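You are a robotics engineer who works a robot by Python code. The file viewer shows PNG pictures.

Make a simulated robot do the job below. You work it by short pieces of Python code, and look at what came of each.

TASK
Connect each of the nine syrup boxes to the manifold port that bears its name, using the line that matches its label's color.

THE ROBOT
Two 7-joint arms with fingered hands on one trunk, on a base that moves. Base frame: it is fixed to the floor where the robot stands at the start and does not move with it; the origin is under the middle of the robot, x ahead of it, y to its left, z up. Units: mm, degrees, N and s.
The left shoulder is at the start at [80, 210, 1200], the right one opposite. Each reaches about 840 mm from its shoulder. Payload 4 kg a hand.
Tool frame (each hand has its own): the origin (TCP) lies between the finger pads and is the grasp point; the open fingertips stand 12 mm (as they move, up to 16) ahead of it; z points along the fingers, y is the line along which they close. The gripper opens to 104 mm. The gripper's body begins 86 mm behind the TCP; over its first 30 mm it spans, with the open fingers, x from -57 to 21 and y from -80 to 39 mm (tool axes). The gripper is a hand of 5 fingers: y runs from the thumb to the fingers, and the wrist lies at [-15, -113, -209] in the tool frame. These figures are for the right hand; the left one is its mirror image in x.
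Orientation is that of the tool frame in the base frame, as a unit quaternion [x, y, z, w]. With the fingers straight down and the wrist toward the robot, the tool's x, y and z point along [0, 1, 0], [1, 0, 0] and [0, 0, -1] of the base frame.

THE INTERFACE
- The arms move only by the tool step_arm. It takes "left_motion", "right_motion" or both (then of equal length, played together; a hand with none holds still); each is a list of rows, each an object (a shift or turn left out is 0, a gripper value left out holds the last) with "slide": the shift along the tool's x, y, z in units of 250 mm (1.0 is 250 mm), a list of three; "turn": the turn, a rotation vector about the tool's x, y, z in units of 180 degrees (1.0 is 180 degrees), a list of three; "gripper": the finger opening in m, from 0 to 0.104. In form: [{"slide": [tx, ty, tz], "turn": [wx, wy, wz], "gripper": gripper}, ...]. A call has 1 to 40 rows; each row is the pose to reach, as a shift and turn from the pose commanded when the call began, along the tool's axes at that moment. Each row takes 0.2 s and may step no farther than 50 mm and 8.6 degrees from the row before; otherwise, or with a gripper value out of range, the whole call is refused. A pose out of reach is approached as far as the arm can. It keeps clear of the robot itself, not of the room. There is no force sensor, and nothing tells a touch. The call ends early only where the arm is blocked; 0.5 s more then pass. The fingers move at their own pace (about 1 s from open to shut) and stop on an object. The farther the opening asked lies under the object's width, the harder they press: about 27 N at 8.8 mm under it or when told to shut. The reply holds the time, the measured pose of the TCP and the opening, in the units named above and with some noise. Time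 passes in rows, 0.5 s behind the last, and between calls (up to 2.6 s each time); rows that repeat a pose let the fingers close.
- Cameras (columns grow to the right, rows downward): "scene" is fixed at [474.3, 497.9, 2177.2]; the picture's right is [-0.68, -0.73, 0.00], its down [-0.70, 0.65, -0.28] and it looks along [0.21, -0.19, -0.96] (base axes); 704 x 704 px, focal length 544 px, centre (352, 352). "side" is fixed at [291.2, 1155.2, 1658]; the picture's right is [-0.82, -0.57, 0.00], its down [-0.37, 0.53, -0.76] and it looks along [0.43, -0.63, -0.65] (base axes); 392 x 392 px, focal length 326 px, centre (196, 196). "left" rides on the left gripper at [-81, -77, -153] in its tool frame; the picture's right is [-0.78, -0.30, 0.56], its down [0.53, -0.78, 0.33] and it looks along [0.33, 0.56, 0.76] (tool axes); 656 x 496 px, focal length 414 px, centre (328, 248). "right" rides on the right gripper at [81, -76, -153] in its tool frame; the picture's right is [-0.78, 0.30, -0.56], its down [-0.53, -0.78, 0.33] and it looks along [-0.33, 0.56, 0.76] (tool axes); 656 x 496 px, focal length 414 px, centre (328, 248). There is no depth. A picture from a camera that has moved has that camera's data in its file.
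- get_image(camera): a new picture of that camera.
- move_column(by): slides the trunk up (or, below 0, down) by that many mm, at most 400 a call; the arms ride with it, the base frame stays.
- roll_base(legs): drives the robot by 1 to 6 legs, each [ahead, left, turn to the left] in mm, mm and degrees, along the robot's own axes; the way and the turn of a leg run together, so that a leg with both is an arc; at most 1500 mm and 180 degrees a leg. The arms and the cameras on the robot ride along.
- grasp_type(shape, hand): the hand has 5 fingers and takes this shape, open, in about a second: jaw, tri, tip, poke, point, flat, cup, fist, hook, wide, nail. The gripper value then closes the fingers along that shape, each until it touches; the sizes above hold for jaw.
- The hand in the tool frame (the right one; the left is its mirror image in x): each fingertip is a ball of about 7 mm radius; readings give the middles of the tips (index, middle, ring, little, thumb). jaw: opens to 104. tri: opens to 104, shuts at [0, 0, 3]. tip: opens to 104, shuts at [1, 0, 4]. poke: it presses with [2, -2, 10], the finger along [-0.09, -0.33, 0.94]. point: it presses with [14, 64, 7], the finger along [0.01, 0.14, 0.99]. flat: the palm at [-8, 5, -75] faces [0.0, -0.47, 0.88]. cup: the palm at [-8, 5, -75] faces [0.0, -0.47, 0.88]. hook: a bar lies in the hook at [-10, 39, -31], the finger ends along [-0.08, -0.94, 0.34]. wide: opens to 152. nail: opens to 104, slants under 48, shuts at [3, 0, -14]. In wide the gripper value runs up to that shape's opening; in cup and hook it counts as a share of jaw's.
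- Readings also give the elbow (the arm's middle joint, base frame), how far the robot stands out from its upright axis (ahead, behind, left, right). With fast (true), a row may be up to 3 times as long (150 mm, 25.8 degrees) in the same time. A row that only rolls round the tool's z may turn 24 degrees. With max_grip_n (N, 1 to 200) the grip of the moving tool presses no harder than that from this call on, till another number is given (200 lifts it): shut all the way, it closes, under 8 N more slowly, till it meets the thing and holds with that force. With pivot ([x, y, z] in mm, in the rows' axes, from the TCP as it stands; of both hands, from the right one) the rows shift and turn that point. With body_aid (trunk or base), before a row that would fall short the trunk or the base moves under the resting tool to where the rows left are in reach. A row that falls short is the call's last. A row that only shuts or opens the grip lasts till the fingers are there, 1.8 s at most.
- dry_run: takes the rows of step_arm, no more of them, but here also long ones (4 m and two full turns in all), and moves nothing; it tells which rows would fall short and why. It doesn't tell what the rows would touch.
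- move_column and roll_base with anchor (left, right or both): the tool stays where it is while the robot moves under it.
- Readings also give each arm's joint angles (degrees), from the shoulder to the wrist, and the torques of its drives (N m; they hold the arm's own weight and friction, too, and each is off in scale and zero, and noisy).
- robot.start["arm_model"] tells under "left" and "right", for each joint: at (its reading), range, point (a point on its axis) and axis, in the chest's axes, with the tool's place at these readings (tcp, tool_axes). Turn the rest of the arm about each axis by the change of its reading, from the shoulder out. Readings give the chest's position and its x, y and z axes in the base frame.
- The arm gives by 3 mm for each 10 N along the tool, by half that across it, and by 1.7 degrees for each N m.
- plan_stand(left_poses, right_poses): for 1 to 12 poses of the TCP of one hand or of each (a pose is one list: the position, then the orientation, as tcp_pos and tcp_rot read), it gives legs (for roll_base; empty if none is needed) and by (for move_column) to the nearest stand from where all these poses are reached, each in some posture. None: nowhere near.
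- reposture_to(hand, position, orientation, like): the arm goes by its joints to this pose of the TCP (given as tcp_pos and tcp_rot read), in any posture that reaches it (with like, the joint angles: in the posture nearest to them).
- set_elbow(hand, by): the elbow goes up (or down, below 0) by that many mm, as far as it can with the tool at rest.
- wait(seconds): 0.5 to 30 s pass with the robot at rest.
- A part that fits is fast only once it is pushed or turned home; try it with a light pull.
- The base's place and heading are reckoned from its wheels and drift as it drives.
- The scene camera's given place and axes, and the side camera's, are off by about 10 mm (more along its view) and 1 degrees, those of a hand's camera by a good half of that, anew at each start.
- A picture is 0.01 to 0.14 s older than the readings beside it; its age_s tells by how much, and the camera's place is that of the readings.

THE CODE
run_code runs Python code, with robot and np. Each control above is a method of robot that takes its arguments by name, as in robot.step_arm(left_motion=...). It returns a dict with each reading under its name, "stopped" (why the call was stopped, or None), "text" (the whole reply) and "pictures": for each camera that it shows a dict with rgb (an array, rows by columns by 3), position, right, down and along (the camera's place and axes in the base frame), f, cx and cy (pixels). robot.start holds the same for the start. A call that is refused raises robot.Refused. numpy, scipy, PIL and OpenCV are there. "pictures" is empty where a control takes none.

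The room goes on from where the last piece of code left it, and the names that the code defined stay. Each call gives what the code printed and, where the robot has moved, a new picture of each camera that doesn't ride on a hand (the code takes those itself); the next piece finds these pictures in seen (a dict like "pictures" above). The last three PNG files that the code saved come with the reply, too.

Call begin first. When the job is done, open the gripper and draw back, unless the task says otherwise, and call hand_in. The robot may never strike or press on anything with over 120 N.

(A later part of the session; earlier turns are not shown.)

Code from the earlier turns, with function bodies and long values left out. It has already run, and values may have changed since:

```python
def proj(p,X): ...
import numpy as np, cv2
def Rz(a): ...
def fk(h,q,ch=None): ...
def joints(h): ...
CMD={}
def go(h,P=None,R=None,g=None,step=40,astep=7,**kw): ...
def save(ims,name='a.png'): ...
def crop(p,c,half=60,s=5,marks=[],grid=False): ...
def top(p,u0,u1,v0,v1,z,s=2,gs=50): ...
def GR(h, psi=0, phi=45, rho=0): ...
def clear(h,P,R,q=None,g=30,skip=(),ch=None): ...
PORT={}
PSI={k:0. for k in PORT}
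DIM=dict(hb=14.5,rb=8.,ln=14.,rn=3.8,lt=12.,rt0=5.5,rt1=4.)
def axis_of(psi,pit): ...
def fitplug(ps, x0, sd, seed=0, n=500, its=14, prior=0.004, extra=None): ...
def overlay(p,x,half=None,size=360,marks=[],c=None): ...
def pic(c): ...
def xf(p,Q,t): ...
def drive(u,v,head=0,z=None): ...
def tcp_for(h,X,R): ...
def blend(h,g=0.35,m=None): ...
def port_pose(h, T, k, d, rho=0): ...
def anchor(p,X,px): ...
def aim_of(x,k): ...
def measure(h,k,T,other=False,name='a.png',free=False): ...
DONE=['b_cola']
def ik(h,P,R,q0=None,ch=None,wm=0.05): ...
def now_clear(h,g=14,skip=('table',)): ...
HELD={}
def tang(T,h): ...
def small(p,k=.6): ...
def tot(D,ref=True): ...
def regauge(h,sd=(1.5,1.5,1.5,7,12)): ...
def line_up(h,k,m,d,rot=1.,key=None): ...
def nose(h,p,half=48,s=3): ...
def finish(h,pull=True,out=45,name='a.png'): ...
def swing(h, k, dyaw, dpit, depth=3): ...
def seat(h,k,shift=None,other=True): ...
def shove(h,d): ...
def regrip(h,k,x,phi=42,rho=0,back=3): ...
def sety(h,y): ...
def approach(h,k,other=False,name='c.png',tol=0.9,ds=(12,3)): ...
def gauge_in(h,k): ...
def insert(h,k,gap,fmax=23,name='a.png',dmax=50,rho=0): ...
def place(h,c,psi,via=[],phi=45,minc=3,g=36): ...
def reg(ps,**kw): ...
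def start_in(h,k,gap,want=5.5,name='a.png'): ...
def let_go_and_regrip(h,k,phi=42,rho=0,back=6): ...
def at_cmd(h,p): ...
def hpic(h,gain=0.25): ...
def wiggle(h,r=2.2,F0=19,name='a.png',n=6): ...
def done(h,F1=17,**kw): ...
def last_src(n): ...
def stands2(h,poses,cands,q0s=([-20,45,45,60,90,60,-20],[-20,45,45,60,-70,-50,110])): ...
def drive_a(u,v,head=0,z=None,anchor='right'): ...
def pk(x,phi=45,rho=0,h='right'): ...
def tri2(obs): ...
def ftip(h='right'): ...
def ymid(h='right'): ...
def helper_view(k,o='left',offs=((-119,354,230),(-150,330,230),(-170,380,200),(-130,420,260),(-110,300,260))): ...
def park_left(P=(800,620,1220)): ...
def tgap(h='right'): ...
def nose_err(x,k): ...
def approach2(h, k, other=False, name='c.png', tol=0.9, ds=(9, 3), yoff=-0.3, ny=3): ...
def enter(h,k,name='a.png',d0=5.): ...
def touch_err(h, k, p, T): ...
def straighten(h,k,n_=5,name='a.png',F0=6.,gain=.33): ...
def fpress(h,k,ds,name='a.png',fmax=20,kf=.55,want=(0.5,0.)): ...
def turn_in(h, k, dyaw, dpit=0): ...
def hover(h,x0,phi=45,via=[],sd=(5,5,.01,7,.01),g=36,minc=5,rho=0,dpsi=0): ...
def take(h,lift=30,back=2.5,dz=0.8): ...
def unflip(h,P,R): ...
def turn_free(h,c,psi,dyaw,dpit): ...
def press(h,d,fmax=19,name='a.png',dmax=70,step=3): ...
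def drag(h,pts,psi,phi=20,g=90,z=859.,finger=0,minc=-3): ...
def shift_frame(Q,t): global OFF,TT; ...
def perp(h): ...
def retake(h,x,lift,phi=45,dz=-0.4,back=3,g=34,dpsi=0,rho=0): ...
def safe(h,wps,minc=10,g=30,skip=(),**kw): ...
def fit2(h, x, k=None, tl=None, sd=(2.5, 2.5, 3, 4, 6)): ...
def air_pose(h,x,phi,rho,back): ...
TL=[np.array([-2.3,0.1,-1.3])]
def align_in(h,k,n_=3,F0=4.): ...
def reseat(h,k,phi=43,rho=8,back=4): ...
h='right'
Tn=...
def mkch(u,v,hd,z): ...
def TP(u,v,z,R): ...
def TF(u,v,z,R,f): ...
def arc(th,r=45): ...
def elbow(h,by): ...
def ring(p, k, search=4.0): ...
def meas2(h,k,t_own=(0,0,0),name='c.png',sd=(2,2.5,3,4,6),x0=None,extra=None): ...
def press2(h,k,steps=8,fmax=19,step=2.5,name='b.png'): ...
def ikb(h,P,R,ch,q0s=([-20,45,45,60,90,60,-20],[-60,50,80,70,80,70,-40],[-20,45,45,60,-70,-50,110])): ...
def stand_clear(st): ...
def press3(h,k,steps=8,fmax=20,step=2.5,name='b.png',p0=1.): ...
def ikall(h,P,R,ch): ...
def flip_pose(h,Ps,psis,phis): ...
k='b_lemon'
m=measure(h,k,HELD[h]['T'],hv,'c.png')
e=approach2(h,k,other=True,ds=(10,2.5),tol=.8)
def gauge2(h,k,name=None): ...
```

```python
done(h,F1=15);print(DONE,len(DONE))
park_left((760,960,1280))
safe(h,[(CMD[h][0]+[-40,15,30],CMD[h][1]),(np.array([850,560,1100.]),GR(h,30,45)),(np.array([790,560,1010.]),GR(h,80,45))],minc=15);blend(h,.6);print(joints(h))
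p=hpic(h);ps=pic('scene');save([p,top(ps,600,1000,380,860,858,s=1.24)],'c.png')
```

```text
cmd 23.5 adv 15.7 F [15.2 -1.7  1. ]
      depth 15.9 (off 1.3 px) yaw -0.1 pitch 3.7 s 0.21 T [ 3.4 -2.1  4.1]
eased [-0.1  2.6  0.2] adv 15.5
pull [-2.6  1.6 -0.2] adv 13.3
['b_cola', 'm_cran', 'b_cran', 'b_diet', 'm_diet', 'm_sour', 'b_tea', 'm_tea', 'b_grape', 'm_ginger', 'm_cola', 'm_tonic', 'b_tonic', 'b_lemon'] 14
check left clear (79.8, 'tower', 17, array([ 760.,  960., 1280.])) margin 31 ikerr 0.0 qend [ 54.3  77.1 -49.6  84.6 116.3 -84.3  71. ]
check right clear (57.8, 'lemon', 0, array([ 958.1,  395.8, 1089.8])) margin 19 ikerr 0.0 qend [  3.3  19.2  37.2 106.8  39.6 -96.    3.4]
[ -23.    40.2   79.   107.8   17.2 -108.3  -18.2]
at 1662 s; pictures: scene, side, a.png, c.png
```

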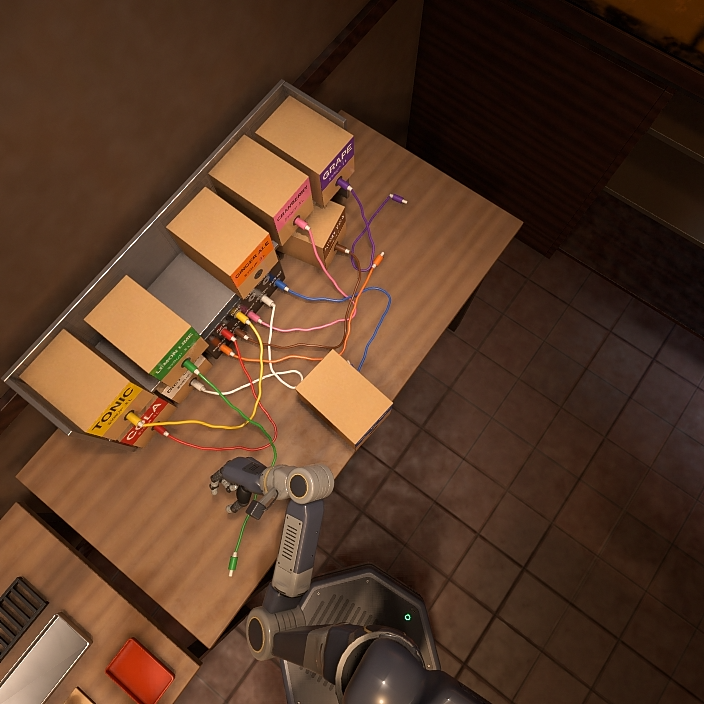

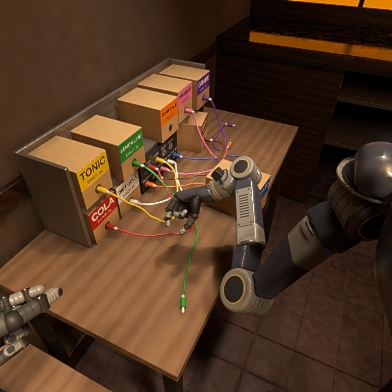

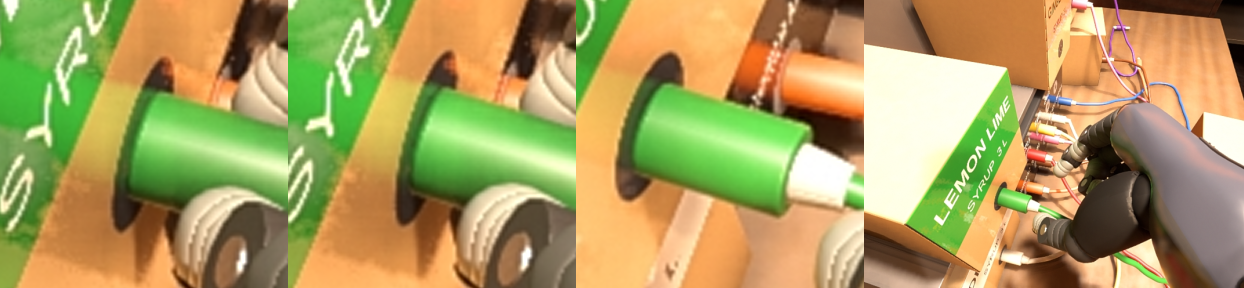

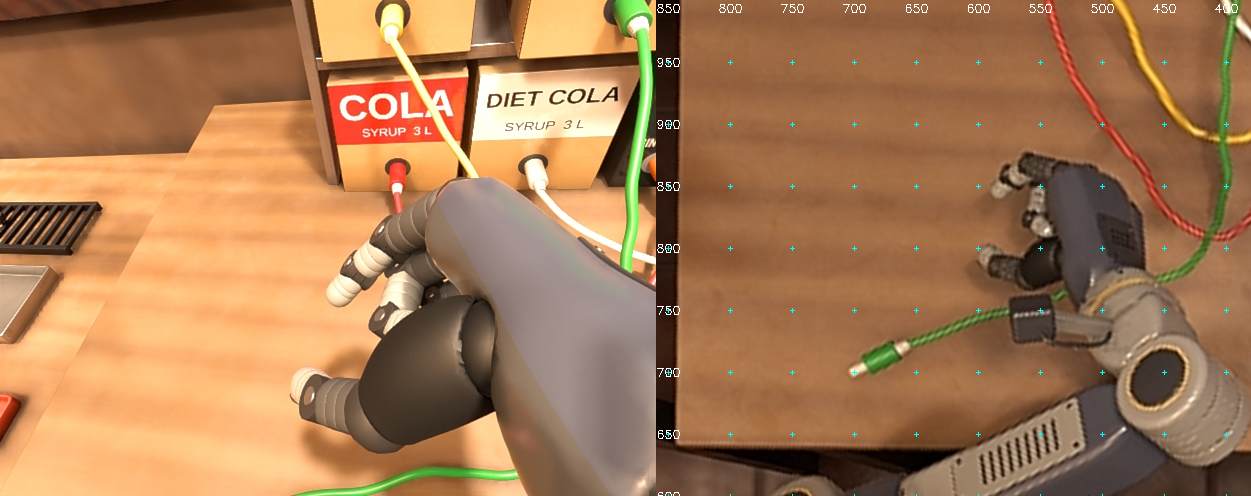

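```python
poses=[(tcp_for(h,np.array([712,680,858.]),GR(h,116,45)),GR(h,116,45)),(np.array([760,540,980.]),GR(h,60,45)),(np.array([800,400,1060.]),GR(h,10,45)),(np.array([860,270,1070.]),GR(h,0,45)),port_pose(h,Tn,'m_lemon',22),port_pose(h,Tn,'m_lemon',-15)]
for P,R in poses: print(P,clear(h,P,R,None,14,skip=('table','rack')))
for st in [(260,520,0,1300),(300,520,0,1330),(340,520,0,1330),(370,500,0,1335),(340,460,0,1335),(370,420,0,1335)]:
    out=[];q=[-10,0,0,90,30,-60,30];ch=mkch(*st)
    for P,R in poses:
        q,e,m=ik(h,P,R,q,ch);out.append('%4.1f/%3d q6 %d c%d'%(e,m,q[5],clear(h,P,R,q,14,skip=('table','rack'),ch=ch)[0]))
    print(st,' | '.join(out))
```

```text
[713.2 677.5 859.4] (129.8, 'sour', 17)
[760. 540. 980.] (139.6, 'sour', 14)
[ 800.  400. 1060.] (99.9, 'sour', 10)
[ 860.  270. 1070.] (77.0, 'sour', 10)
[993.6 112.8 944.7] (48.4, 'sour', 16)
[1030.6  112.5  944.7] (24.0, 'ginger', 5)
(260, 520, 0, 1300)  0.0/ 60 q6 -46 c86 |  0.0/ 43 q6 -56 c139 |  0.0/ 21 q6 -93 c99 |  0.0/ 29 q6 -85 c77 |  0.0/ 37 q6 -46 c47 |  0.0/ 17 q6 -41 c24
(300, 520, 0, 1330)  0.0/ 63 q6 -41 c81 |  0.0/ 41 q6 -51 c139 |  0.0/ 20 q6 -94 c99 |  0.0/ 28 q6 -86 c77 |  0.0/ 47 q6 -46 c46 |  0.0/ 32 q6 -43 c24
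(340, 520, 0, 1330)  0.0/ 70 q6 -39 c73 |  0.1/ 36 q6 -51 c139 |  0.0/ 15 q6 -99 c99 |  0.0/ 25 q6 -89 c77 |  0.0/ 59 q6 -50 c31 |  0.0/ 48 q6 -48 c24
(370, 500, 0, 1335)  0.0/ 71 q6 -34 c58 |  0.1/ 36 q6 -52 c138 |  0.0/ 10 q6 -104 c99 |  0.0/ 22 q6 -92 c77 |  0.0/ 58 q6 -52 c25 |  0.0/ 54 q6 -51 c24
(340, 460, 0, 1335)  0.0/ 61 q6 -31 c50 |  0.0/ 44 q6 -58 c125 |  0.0/ 11 q6 -103 c99 |  0.0/ 21 q6 -93 c77 |  0.0/ 54 q6 -53 c32 |  0.0/ 49 q6 -51 c24
(370, 420, 0, 1335)  0.0/ 59 q6 -26 c31 |  0.0/ 47 q6 -65 c103 |  0.0/  5 q6 -109 c85 |  0.0/ 15 q6 -99 c77 |  0.0/ 52 q6 -57 c24 |  0.0/ 50 q6 -55 c24
at 1662 s; pictures: none, as the robot has not moved
```

```python
safe(h,[(np.array([800,800,1080.]),GR(h,70,50))],minc=25);blend(h,.6);print(joints(h))
st=(315,520,0,1330);print(stand_clear(st));drive(*st)
safe(h,[(np.array([870,330,1120.]),GR(h,0,55))],minc=25);blend(h,.6);p=hpic(h);print(reg([p],search=22),joints(h));save([p],'b.png')
```

```text
check right clear (138.5, 'table', 21, array([ 789.9,  595.3, 1021.2])) margin 13 ikerr 0.0 qend [-52.9  24.2  41.2 117.5  -2.9 -77.5  47.3]
[-77.7  50.6  79.8 118.  -14.  -73.1  16.9]
{'left': ((269.8, 'wallL', 6), array([ 793.,  664., 1353.]), array([ 529.,  994., 1283.])), 'right': ((174.7, 'lemon', 3), array([ 822.,  498., 1149.]), array([ 422.,  538., 1137.]))}
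chest [ 314.4  522.3 1330. ] -0.0
check right clear (119.6, 'sour', 10, array([ 870.,  330., 1120.])) margin 22 ikerr 0.0 qend [-75.4  42.7  72.9 103.1 -77.5 -57.3 102.6]
register [-0.8  1.8  0.1  0. ] n 3 res med 0.3 max 0.4 []
[-0.8  1.8  0.1  0. ] [-78.8  69.   96.3 103.8 -97.3 -30.7 100.5]
at 1671 s; pictures: scene, side, b.png
```

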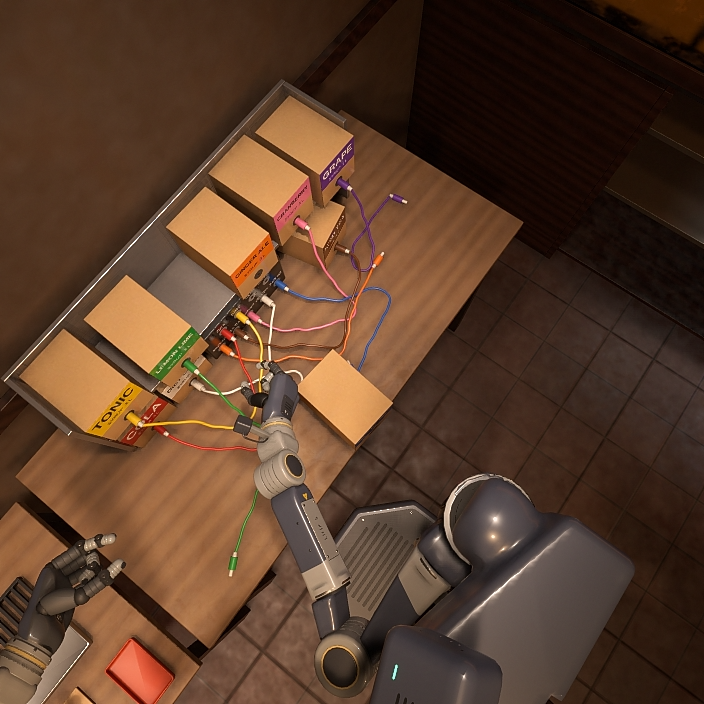

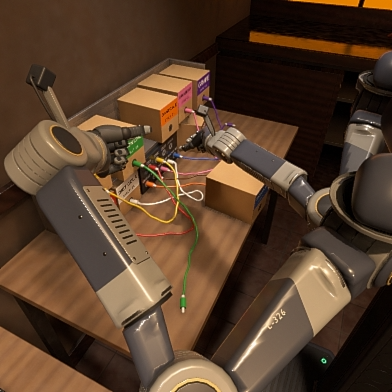

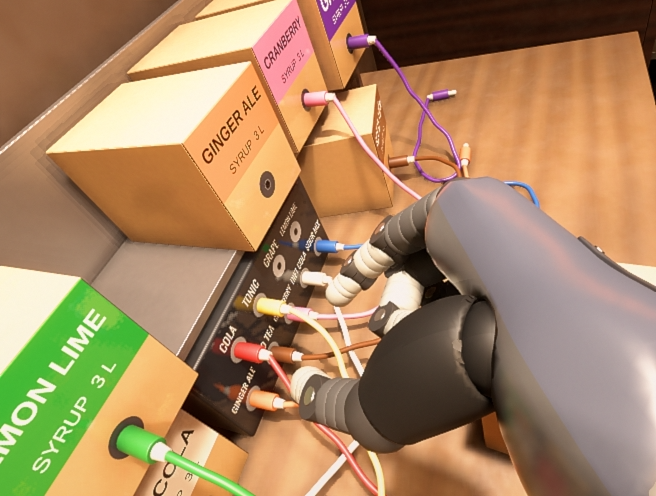

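```python
elbow(h,-200)
safe(h,[(np.array([820,560,1060.]),GR(h,45,50))],minc=25);blend(h,.6);print(joints(h),fk(h,joints(h))[2][3])
elbow(h,-150)
ok=hover(h,(711,679,858,116),45,via=[(np.array([760,630,950.]),GR(h,95,45))],g=32,sd=(6,6,.01,7,.01));print(ok,joints(h),fk(h,joints(h))[2][3])
```

```text
elbow None [-53.5  24.7  37.1 103.7 -63.3 -77.6 110. ] [ 447.9  410.2 1051.7]
check right clear (120.0, 'sour', 10, array([ 862.6,  362.1, 1111.8])) margin 37 ikerr 0.0 qend [-49.9  12.8   8.9 103.3 -38.3 -68.3 101.5]
[-64.8  14.3  25.8 103.6 -40.2 -66.5  98.1] [ 407.6  368.9 1035.9]
elbow None [-64.8  14.3  25.9 103.6 -40.2 -66.6  98.1] [ 407.6  369.2 1035.9]
check right clear (35.2, 'table', 1, array([721.9, 656.7, 901.4])) margin 43 ikerr 0.0 qend [-34.3  10.3   9.   77.3  45.2 -51.6  -2.8]
check right clear (13.2, 'table', 1, array([710.9, 668.8, 879.4])) margin 61 ikerr 0.0 qend [-46.1  10.4  20.6  73.4  45.9 -49.   -7.2]
hover [707.  676.7 858.  117.    0. ] 0.41 [708.7 676.4 858.  118.1   0. ] 0.49 clear (93.2, 'sour', 24)
True [-48.6  10.   23.2  73.8  45.6 -48.7  -7.2] [ 408.   344.8 1032.4]
at 1679 s; pictures: scene, side, a.png
```

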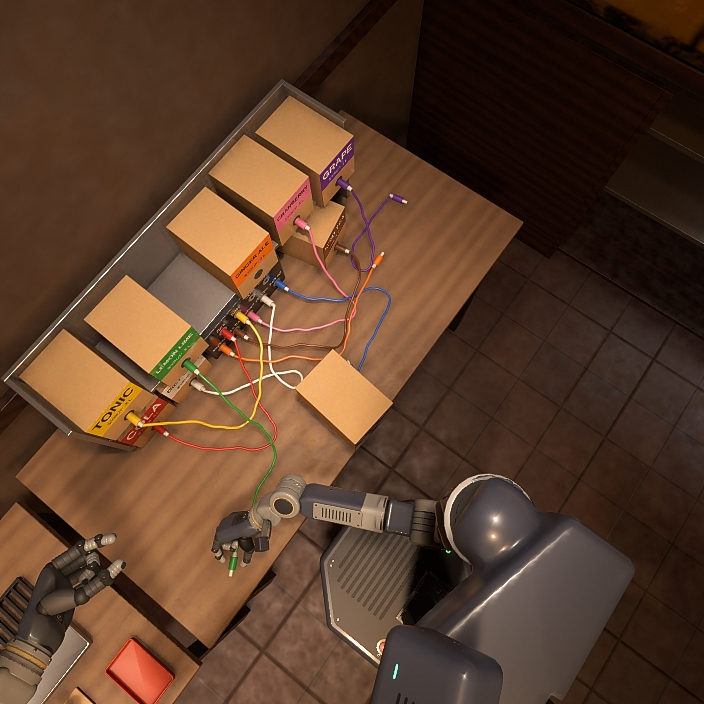

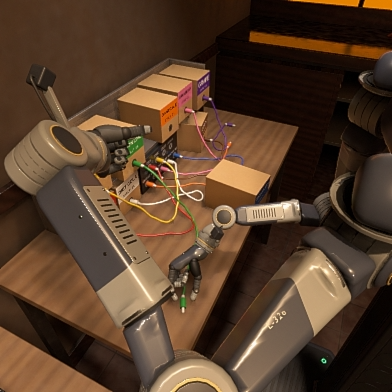

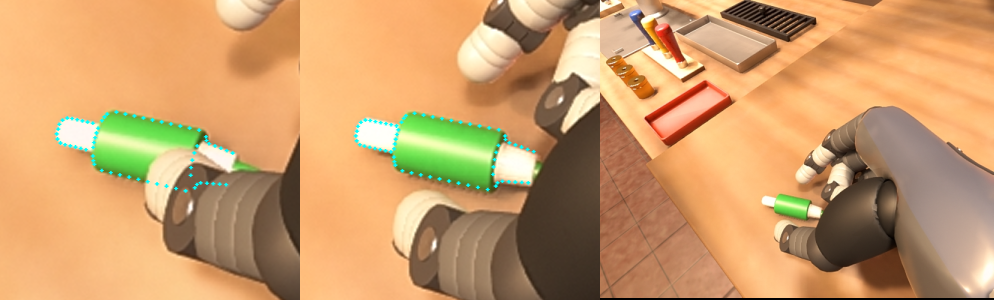

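```python
take(h,lift=20,back=2.5,dz=0.5);print('perp',perp(h),ftip())
ims=[]
for P,psi in [((750,620,930),85),((775,540,990),50)]:
    safe(h,[(np.array(P,float),GR(h,psi,45))],g=14,step=12,astep=4,minc=10);blend(h,.3)
    sety(h,ymid(h)-.3);o,p=regauge(h);ims.append(o);print('gap %.1f perp %.1f'%(tgap(h),perp(h)),joints(h))
save(ims+[small(p)],'b.png')
```

```text
down [-0.7  1.4  0.6] [ 2.6  3.8 -5. ]
shut gap 36.7 (array([-0.5, 18.5,  3.3]), array([  1.8, -18.2,   3.3]), 20.7)
   up, gap 24.0
y raw -0.1 tips 0.7 gap 24.8 (array([ 1.1, 13.1,  3.8]), array([ -0.5, -11.7,   3.3]), 9.6)
held T [0.2 0.4 2.6] (44.2, 0.3) score 0.4
perp -0.6168959066427472 (array([ 1.1, 13.1,  3.8]), array([ -0.5, -11.7,   3.3]), 9.6)
check right clear (30.4, 'table', 1, array([722.7, 654.6, 896.7])) margin 54 ikerr 0.0 qend [-47.5   0.4  13.3  92.8   5.4 -37.7  52.4]
gauge T [-0.3  0.4  3.2] (43.0, -0.4) score 0.42 w 10.2 x [750.9 621.9 927.1  85.6   1.9]
gap 24.8 perp 0.2 [-54.8   0.6  20.7  92.9   5.5 -38.   51.8]
check right clear (83.6, 'table', 1, array([758.5, 593.3, 949.7])) margin 42 ikerr 0.0 qend [-51.5  -0.2   9.1 105.1 -36.2 -61.7 102.9]
gauge T [-0.1  0.5  3.4] (41.4, -0.1) score 0.4 w 9.9 x [777.5 542.7 988.   50.1   3.6]
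gap 24.8 perp 0.2 [-57.4  -0.2  14.4 105.2 -36.9 -62.2 103.5]
at 1688 s; pictures: scene, side, a.png, b.png
```

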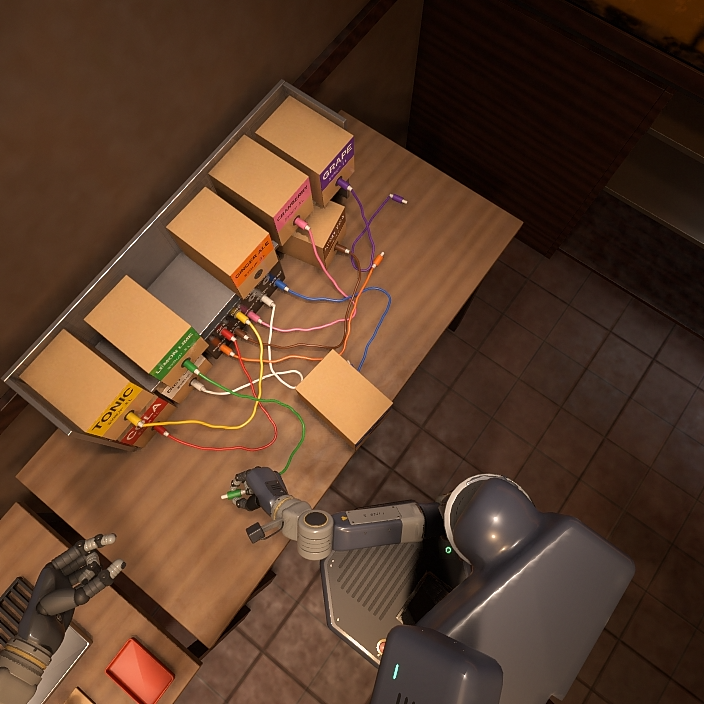

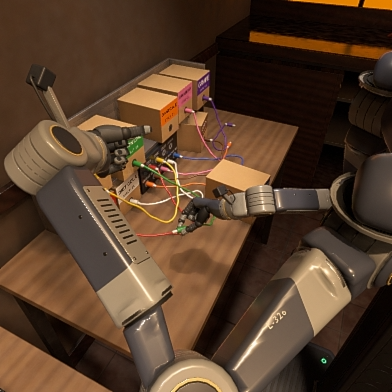

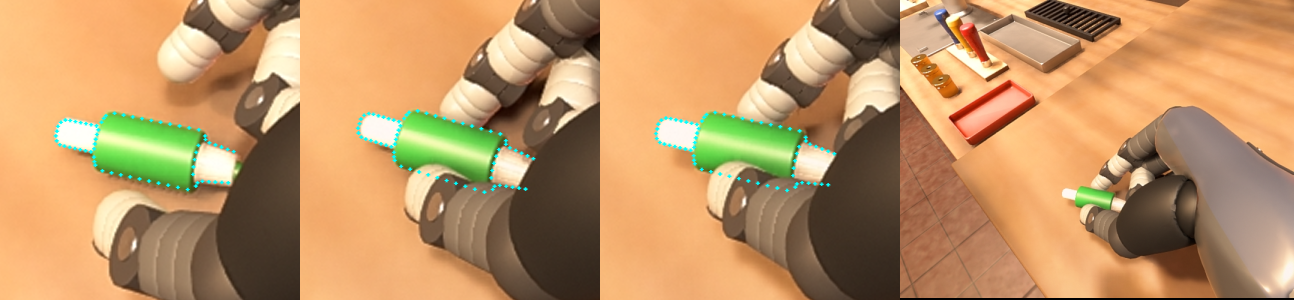

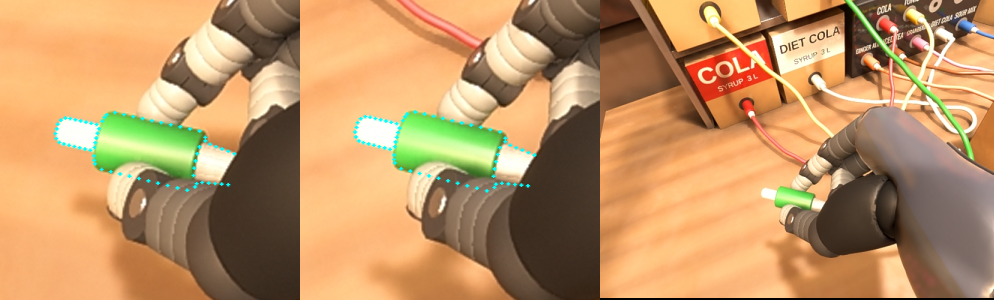

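```python
ims=[];k='m_lemon'
for P,psi in [((820,500,1100),25),((850,400,1170),5),((870,280,1165),0)]:
    safe(h,[(np.array(P,float),GR(h,psi,47))],g=14,step=12,astep=4,minc=10);blend(h,.3)
    sety(h,ymid(h)-.3);o,p=regauge(h);ims.append(o);print('gap %.1f perp %.1f'%(tgap(h),perp(h)),joints(h))
    if tgap(h)<22.5: break
save(ims+[small(p)],'b.png')
```

```text
check right clear (148.8, 'sour', 21, array([ 820.,  500., 1100.])) margin 26 ikerr 0.0 qend [-50.   20.6   8.  104.6 -50.8 -89.  106.7]
gauge T [-0.   0.5  3.5] (37.9, 0.2) score 0.4 w 9.9 x [ 822.7  500.4 1097.8   24.9    9.2]
gap 24.9 perp 0.8 [-61.8  21.5  22.1 105.5 -54.  -85.9 103.7]
check right clear (154.9, 'sour', 21, array([ 850.,  400., 1170.])) margin 20 ikerr 0.0 qend [-49.5  35.5  21.6 102.9 -64.2 -95.   98.5]
gauge T [0.  1.2 4.1] (30.7, 0.6) score 0.41 w 10.1 x [ 851.9  399.  1166.6    4.4   16.2]
gap 24.8 perp 0.9 [-52.1  35.7  24.3 104.  -65.4 -94.6  97.6]
check right clear (119.3, 'sour', 21, array([ 870.,  280., 1165.])) margin 23 ikerr 0.0 qend [-34.8  33.4  26.  106.3 -55.6 -87.7  90. ]
gauge T [-0.2  0.6  3.4] (31.1, -1.2) score 0.39 w 10.2 x [ 872.1  278.8 1162.7    1.3   16. ]
gap 25.7 perp -0.1 [-38.6  34.3  30.8 107.3 -57.1 -86.1  88.5]
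at 1697 s; pictures: scene, side, b.png
```

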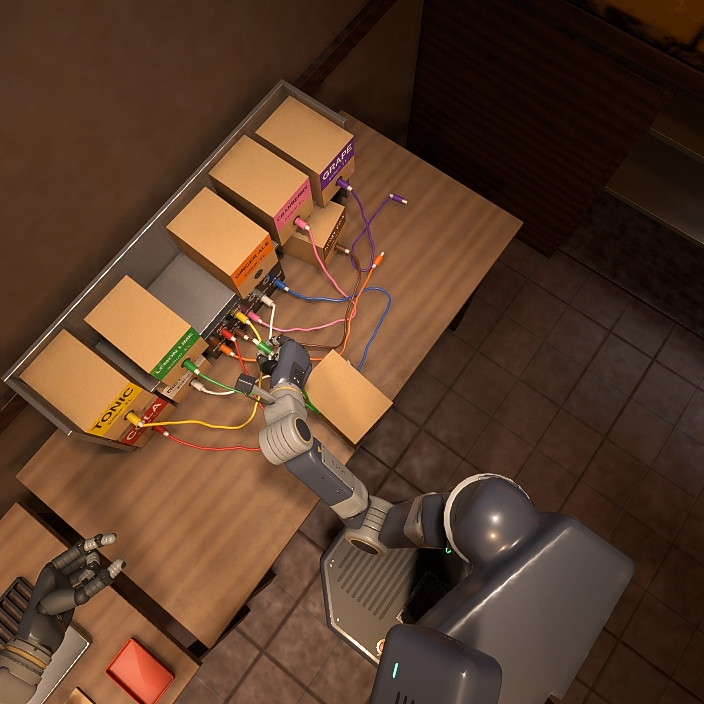

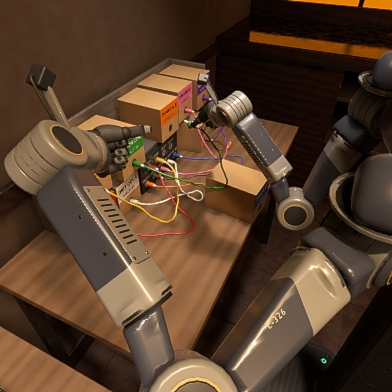

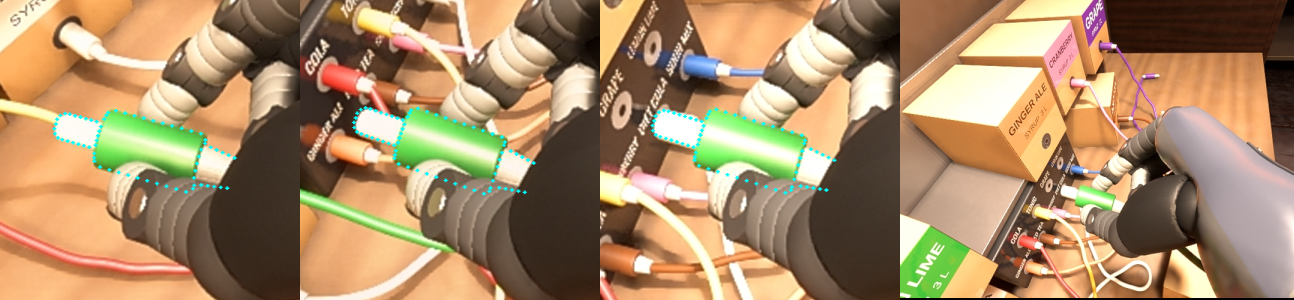

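```python
ims=[]
for P,psi in [((920,190,1080),0),((955,125,985),0)]:
    safe(h,[(np.array(P,float),GR(h,psi,44))],g=14,step=12,astep=4,minc=10);blend(h,.3)
    sety(h,ymid(h)-.3);o,p=regauge(h);ims.append(o);print('gap %.1f perp %.1f'%(tgap(h),perp(h)),joints(h),now_clear(h))
    if tgap(h)<22.5: break
save(ims+[small(p)],'b.png')
T=HELD[h]['T'];c=PORT[k]-axis_of(PSI[k],0)*14
for ph in(36,39,42,45):
    print(ph,[clear(h,c-GR(h,PSI[k],ph,rho)@T[0]+[2,0,0],GR(h,PSI[k],ph,rho),None,14,skip=('rack',)) for rho in(-10,0)])
```

```text
check right clear (85.1, 'sour', 22, array([ 920.,  190., 1080.])) margin 33 ikerr 0.0 qend [-17.5  29.8  25.8  91.6 -44.  -71.4  90.5]
gauge T [-0.4  0.6  3.5] (31.3, -0.6) score 0.36 w 10.2 x [ 920.2  189.1 1077.2    0.7   12.8]
gap 25.7 perp 0.2 [-25.5  31.2  36.8  93.3 -46.9 -68.7  86.9] (93.9, 'sour', 22)
check right clear (51.2, 'sour', 22, array([955., 125., 985.])) margin 50 ikerr 0.0 qend [ -6.2  29.6  25.8  71.9 -42.8 -51.6  95.5]
gauge T [-0.1  0.4  3.2] (30.9, 0.3) score 0.38 w 10.4 x [958.6 124.2 983.3  -0.2  13.2]
gap 25.1 perp 0.2 [-13.9  32.   38.7  72.3 -46.4 -48.4  91.2] (52.8, 'sour', 14)
36 [(8.9, 'ginger', 5), (2.6, 'ginger', 18)]
39 [(11.5, 'ginger', 5), (11.7, 'ginger', 18)]
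42 [(14.0, 'ginger', 5), (17.5, 'ginger', 5)]
45 [(16.5, 'ginger', 5), (20.1, 'ginger', 5)]
at 1703 s; pictures: scene, side, b.png
```

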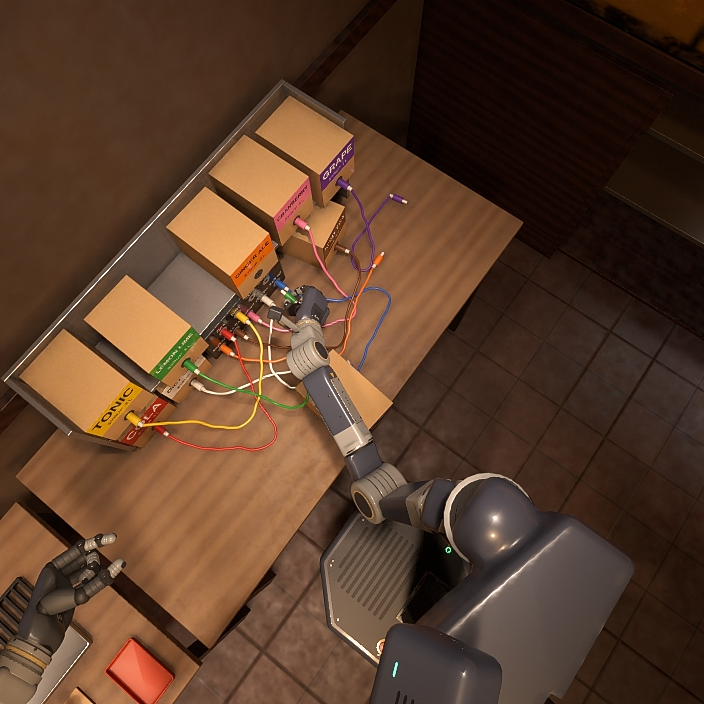

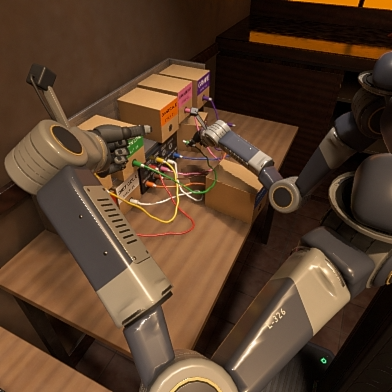

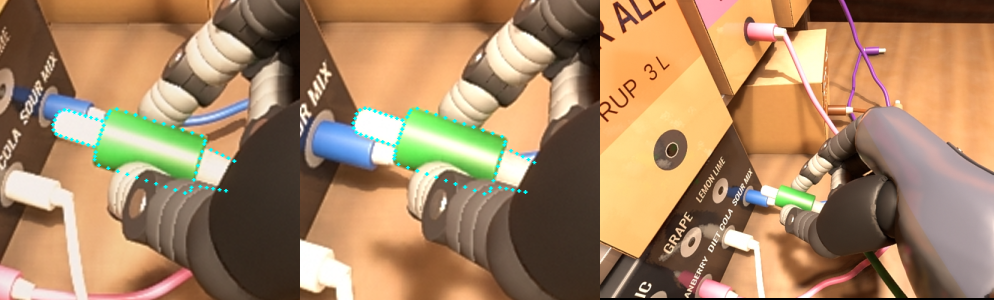

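```python
R=GR(h,PSI[k],41);a=R@T[1];n=axis_of(PSI[k],0);P=PORT[k]-n*22-a*28.4-R@T[0]
safe(h,[(P+[-12,0,8],R),(P,R)],g=14,step=8,astep=3,minc=10);blend(h,.5);print(joints(h))
hv=helper_view(k);print(hv)
sety(h,ymid(h)-.3);m=measure(h,k,HELD[h]['T'],hv,'c.png');print(tang(m['T'],h),tgap(h));save([pic('left')],'b.png')
```

```text
check right clear (36.1, 'rack', 0, array([997.3, 113.3, 940.8])) margin 49 ikerr 0.0 qend [ -1.8  39.   26.   50.8 -52.2 -44.6 103. ]
[ -7.3  41.   38.8  51.4 -57.9 -41.6  99.2]
check left clear (59.6, 'lemon', 5, array([ 914.4,  336. , 1037.4])) margin 41 ikerr 0.0 qend [ -0.7  54.3 -58.9  44.8  93.  -35.6  54.5]
True
own: shift [-1.5 -2.   0.1] tip-port [-22.8  -1.9  -5.3] yaw 0.6 pitch 0.6 score 0.42 T [-0.1  0.5  3.1] frac 1.00
two: shift [-1.4  0.4 -1.3] tip-port [-22.8  -2.1  -5.7] yaw 0.5 pitch 0.3 score 0.32 T [-0.3  0.7  3.3]
(40.3, -0.7) 25.1
at 1712 s; pictures: scene, side, c.png, b.png
```

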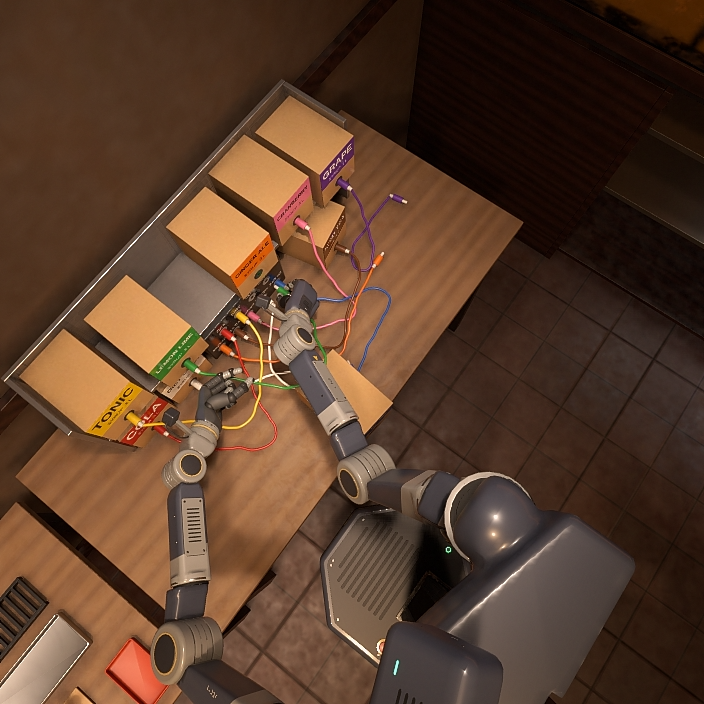

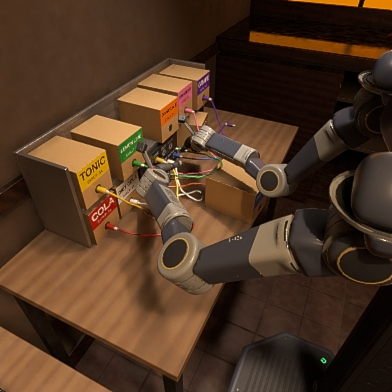

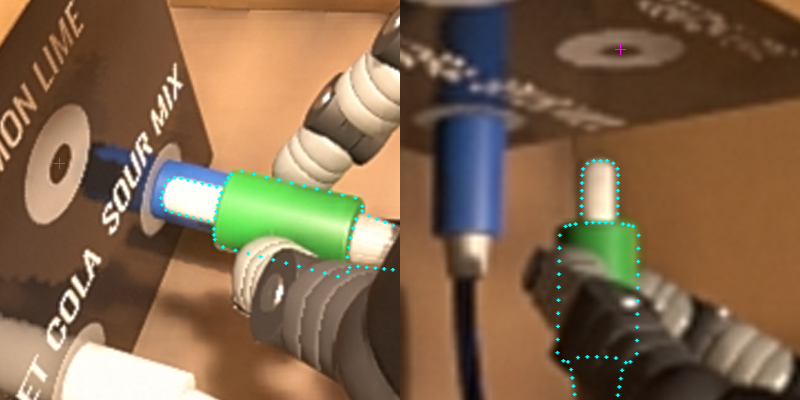

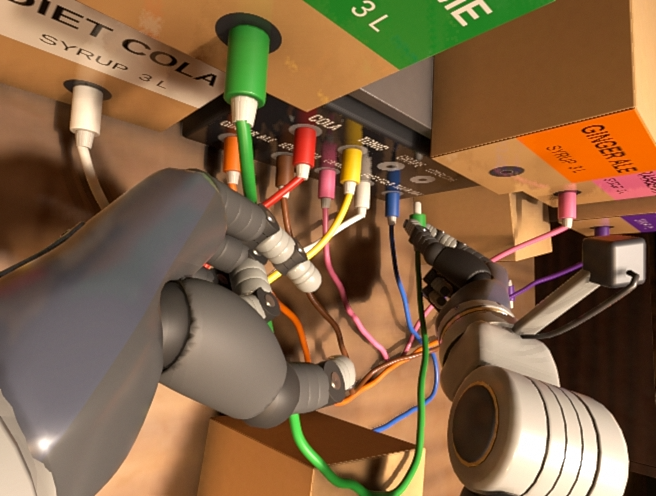

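```python
HELD[h]['T']=m['T'];e=approach2(h,k,other=True,ds=(10,2.5),tol=.8);print(e,HELD[h]['m']['xx'])
if np.hypot(e[1],e[2])<1.1:
    ok=enter(h,k);print(ok);print(gauge2(h,k,'b.png'))
```

```text
own: shift [-1.4 -2.   0.2] tip-port [-22.7  -1.9  -6.5] yaw 0.6 pitch -1.5 score 0.41 T [-0.2  0.5  3. ] frac 1.00
two: shift [-1.4  0.4 -1.3] tip-port [-22.7  -2.1  -6.7] yaw 0.6 pitch -1.5 score 0.32 T [-0.3  0.6  3.2]
own: shift [-0.5 -0.6  0.1] tip-port [-8.9  1.6 -0.6] yaw -0.7 pitch -2.9 score 0.39 T [-0.2  0.5  3.2] frac 1.00
two: shift [-1.4  0.3 -1.2] tip-port [-8.7  1.5 -0.7] yaw -0.5 pitch -2.4 score 0.30 T [-0.3  0.6  3.4]
   nose [-8.7  1.6 -0.5] gap 25.1 (43.7, 0.6)
own: shift [-1.2 -1.3  0.1] tip-port [-3.3 -0.4  0.4] yaw -0.6 pitch -3.3 score 0.38 T [-0.2  0.5  3.1] frac 0.89
two: shift [-1.5  0.3 -1.2] tip-port [-3.3 -0.3  0.7] yaw -0.5 pitch -3.2 score 0.29 T [-0.   0.4  2.9]
   nose [-3.3 -0.3  0.9] gap 25.1 (44.1, 0.5)
own: shift [-1.2 -1.6  0.2] tip-port [-3.   0.5 -0.2] yaw -0.5 pitch -3.3 score 0.38 T [-0.2  0.4  3.2] frac 0.90
two: shift [-1.4  0.4 -1.3] tip-port [-2.8  0.3 -0.7] yaw -0.3 pitch -3.0 score 0.31 T [-0.5  0.8  3.8]
   nose [-2.8  0.3 -0.5] gap 25.1 (44.1, 0.4)
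clear (16.1, 'rack', 0)
[-2.8  0.3 -0.5] [1018.2  113.   944.    -0.8   -3. ]
cmd 2.5 adv 0.7 F [ 6.5 -1.1 -1.7]
      depth 0.1 (off 0.2 px) yaw -0.4 pitch -3.7 s 0.36 T [-0.8  0.7  3.3]
blocked at the mouth
False
gauge2 depth 0.2 yaw -0.2 pitch -3.7 s 0.28 rings 0.84 0.77 [-1.4 -1.1 -0.1]
(np.float64(0.21178953942359732), np.float64(-0.15513055333533354), np.float64(-3.7243849322916995))
at 1724 s; pictures: scene, side, c.png, a.png, b.png
```

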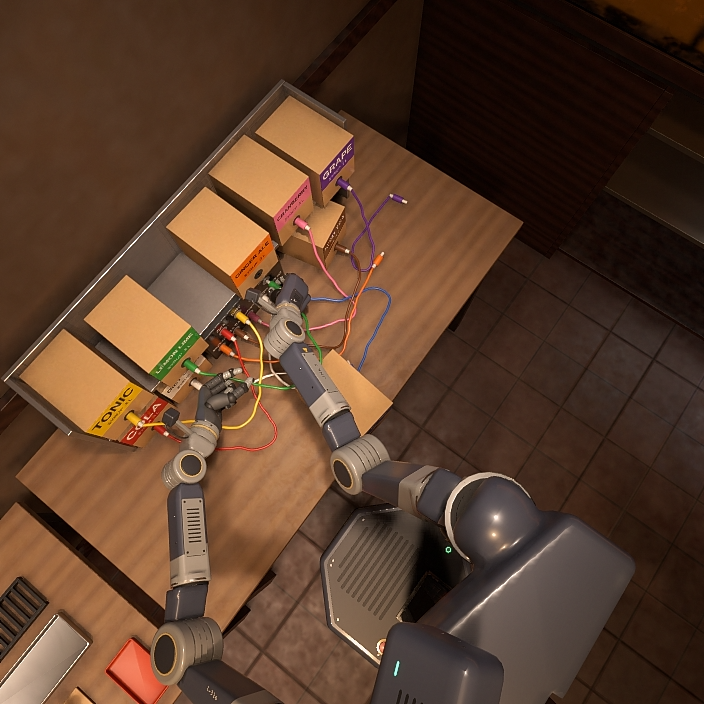

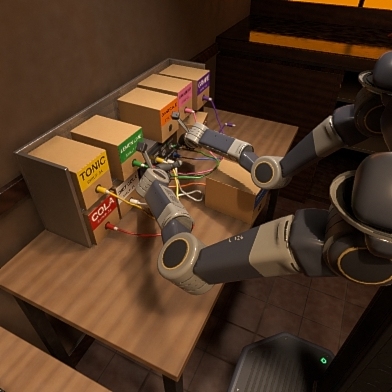

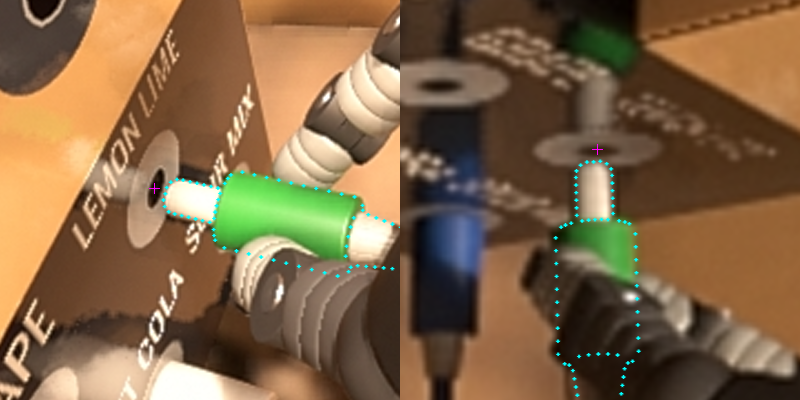

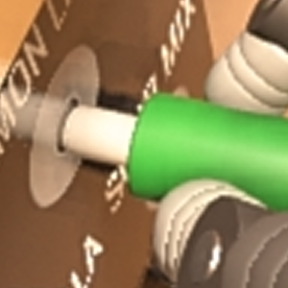

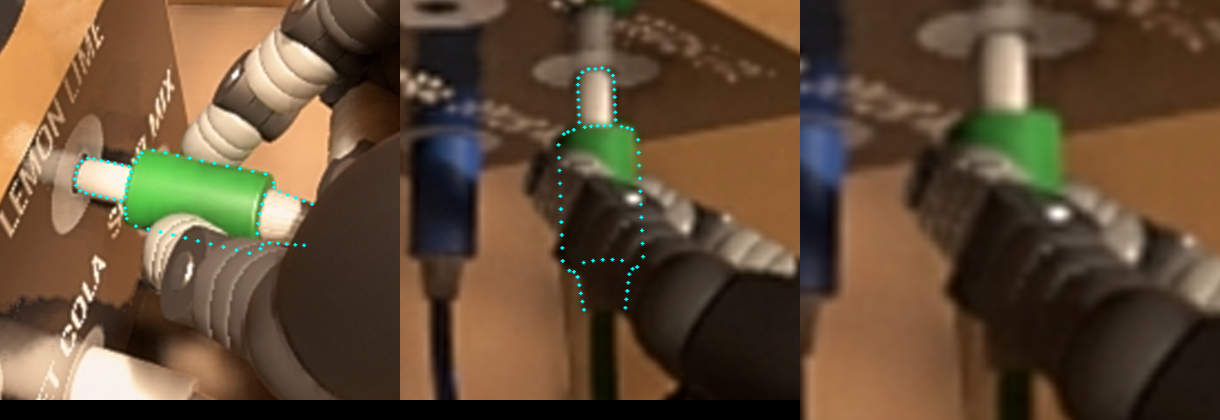

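```python
H=HELD[h];P0=H['P0'].copy();F=shove(h,-1.5);e=meas2(h,k,H['tr'])
H['P0']=P0-Rz(PSI[k])@np.array([0,e[1],e[2]])*.8;F=shove(h,-1.5);e=meas2(h,k,H['m']['t'])
for d in(2.5,5):
    F=shove(h,d);g=gauge2(h,k,'b.png');H['dep']=max(g[0],0)
    if F[0]>8:break
```

```text
cmd -1.5 adv -2.3 F [-0.8  1.   0.3]
rings 0.85 0.75 [-0.7 -1.8  0.5] nose [-1.2  0.1 -0.8] yaw 1.1 pitch -2.5 s 0.30 T [-1.1  1.1  4.5] (43.3, -1.2) gap 24.0
cmd -1.5 adv -2.4 F [-0.7  0.4  0.5]
rings 0.85 0.75 [-1.  -1.3  0.2] nose [-1.8  1.  -0.8] yaw 0.4 pitch -3.8 s 0.30 T [-0.8  0.3  3.9] (44.6, -0.5) gap 25.5
cmd 2.5 adv 0.7 F [1.7 1.4 0.9]
gauge2 depth 0.8 yaw 0.3 pitch -4.0 s 0.26 rings 0.84 0.79 [-0.3 -2.1  0.8]
cmd 5 adv 2.2 F [ 6.5 -0.1 -1.4]
gauge2 depth 1.1 yaw 1.3 pitch 1.5 s 0.15 rings 0.82 0.72 [-1.8 -2.6  0.4]
at 1730 s; pictures: scene, side, c.png, b.png
```

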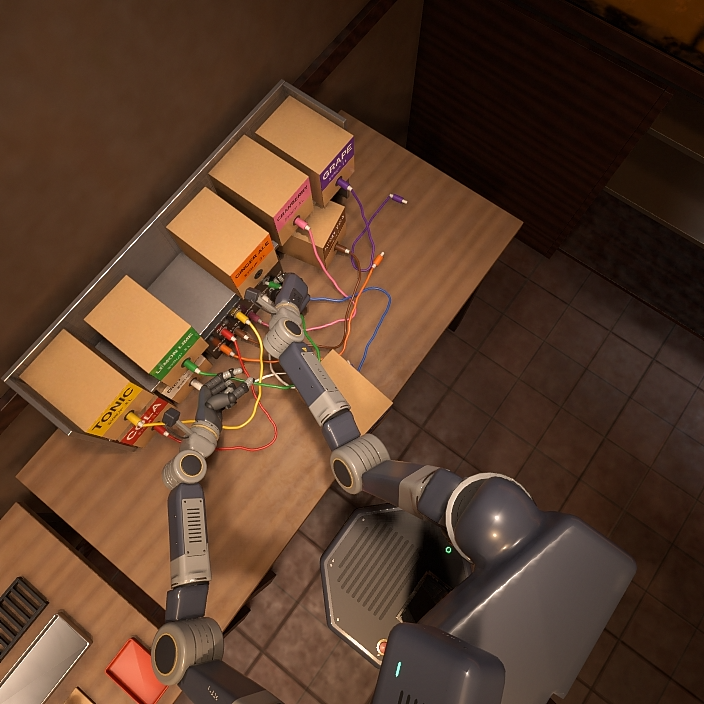

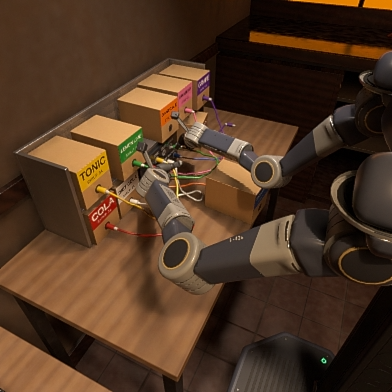

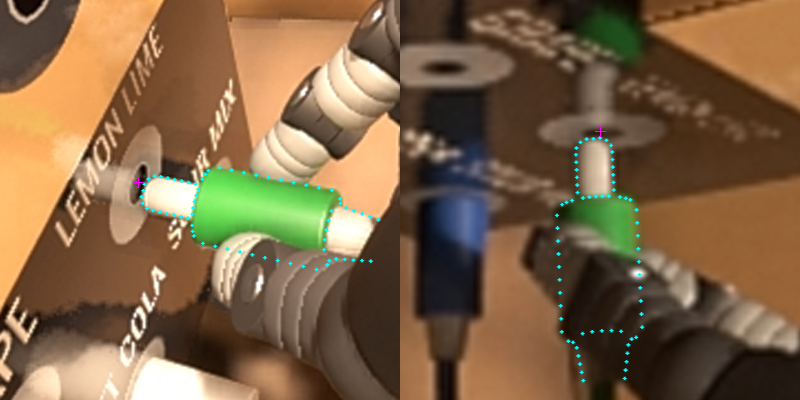

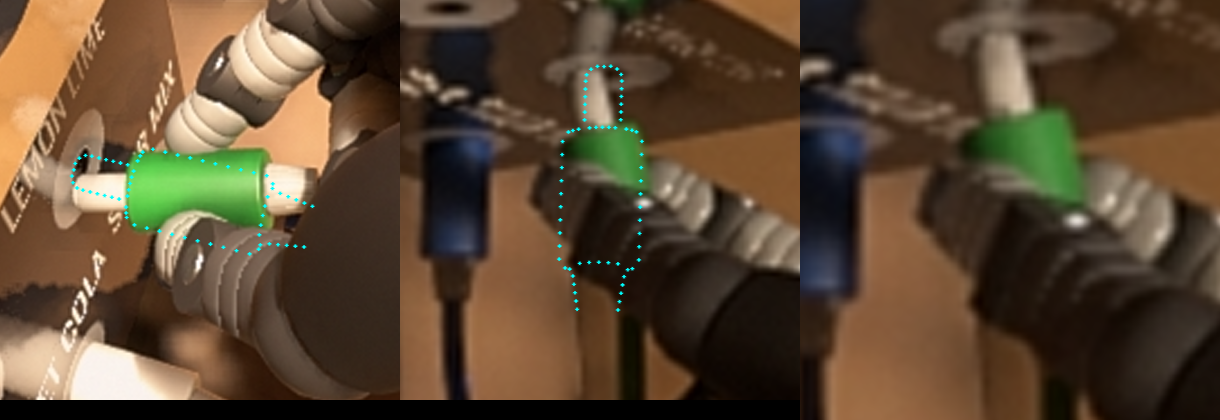

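```python
F=shove(h,-6);print(ftip());e=meas2(h,k,H['m']['t'],sd=(2,3,3,8,10));e=meas2(h,k,H['m']['t'])
```

```text
cmd -6 adv -6.0 F [ 1.7 -0.4 -1.2]
(array([ 1.2, 11.5,  5.2]), array([ -2.5, -13.3,   4.2]), 4.3)
rings 0.99 0.95 [-1.4 -1.9  0.3] nose [-8.4  3.1 -1.6] yaw 4.0 pitch -4.8 s 0.28 T [-2.6 -0.7  3.6] (45.6, -4.1) gap 24.8
rings 0.98 0.96 [-1.1 -1.8  0.4] nose [-6.9  1.  -2.6] yaw 1.3 pitch -3.5 s 0.30 T [-2.7  0.4  5.8] (44.3, -1.4) gap 24.8
at 1734 s; pictures: scene, side, c.png
```

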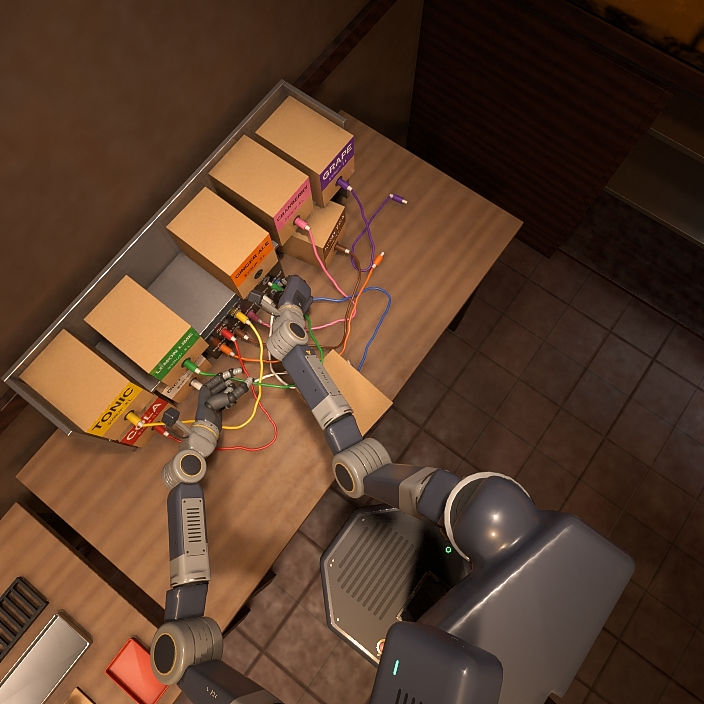

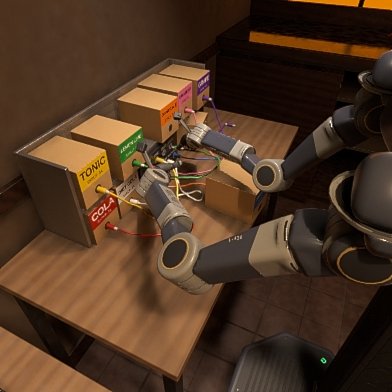

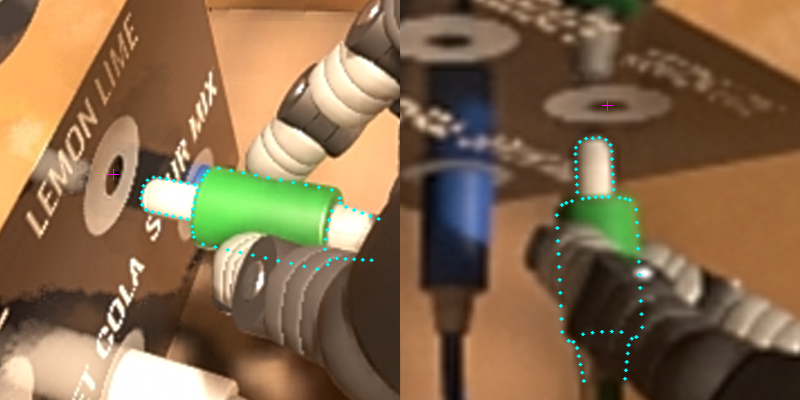

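```python
def centre(h,k,d=2.,n_=5,tol=.45,bias=(0,0)):
    H=HELD[h];e=H['e']
    for i in range(n_):
        c=e-np.array([-d,bias[0],bias[1]])
        if np.hypot(c[1],c[2])<tol and abs(c[0])<1.2:break
        go(h,CMD[h][0]-Rz(PSI[k])@c*(1 if i==0 else .8),step=4);e=meas2(h,k,H['m']['t'],sd=(1.5,2,2.5,3,4))
    return e
e=centre(h,k,bias=(-.2,.2));print(ftip())
```

```text
rings 0.85 0.73 [-1.  -2.   0.5] nose [-1.4 -0.7  0. ] yaw 1.2 pitch -3.5 s 0.30 T [-2.3  0.4  5.9] (44.3, -1.3) gap 24.6
rings 0.84 0.75 [-0.7 -2.4  0.8] nose [-1.5 -0.8  0.4] yaw 1.5 pitch -2.9 s 0.29 T [-2.4  0.4  6. ] (43.7, -1.6) gap 24.6
rings 0.84 0.75 [-0.3 -1.9  0.7] nose [-1.8  0.5  1.3] yaw 1.2 pitch -3.6 s 0.30 T [-2.   0.1  5.3] (44.3, -1.3) gap 24.6
rings 0.84 0.73 [-0.5 -1.5  0.4] nose [-1.7 -0.1  0. ] yaw 1.4 pitch -2.7 s 0.30 T [-2.3  0.4  6.1] (43.5, -1.5) gap 24.6
(array([ 1.2, 11.5,  5.2]), array([ -0.9, -13.1,   3.7]), 4.6)
at 1745 s; pictures: scene, side, c.png
```

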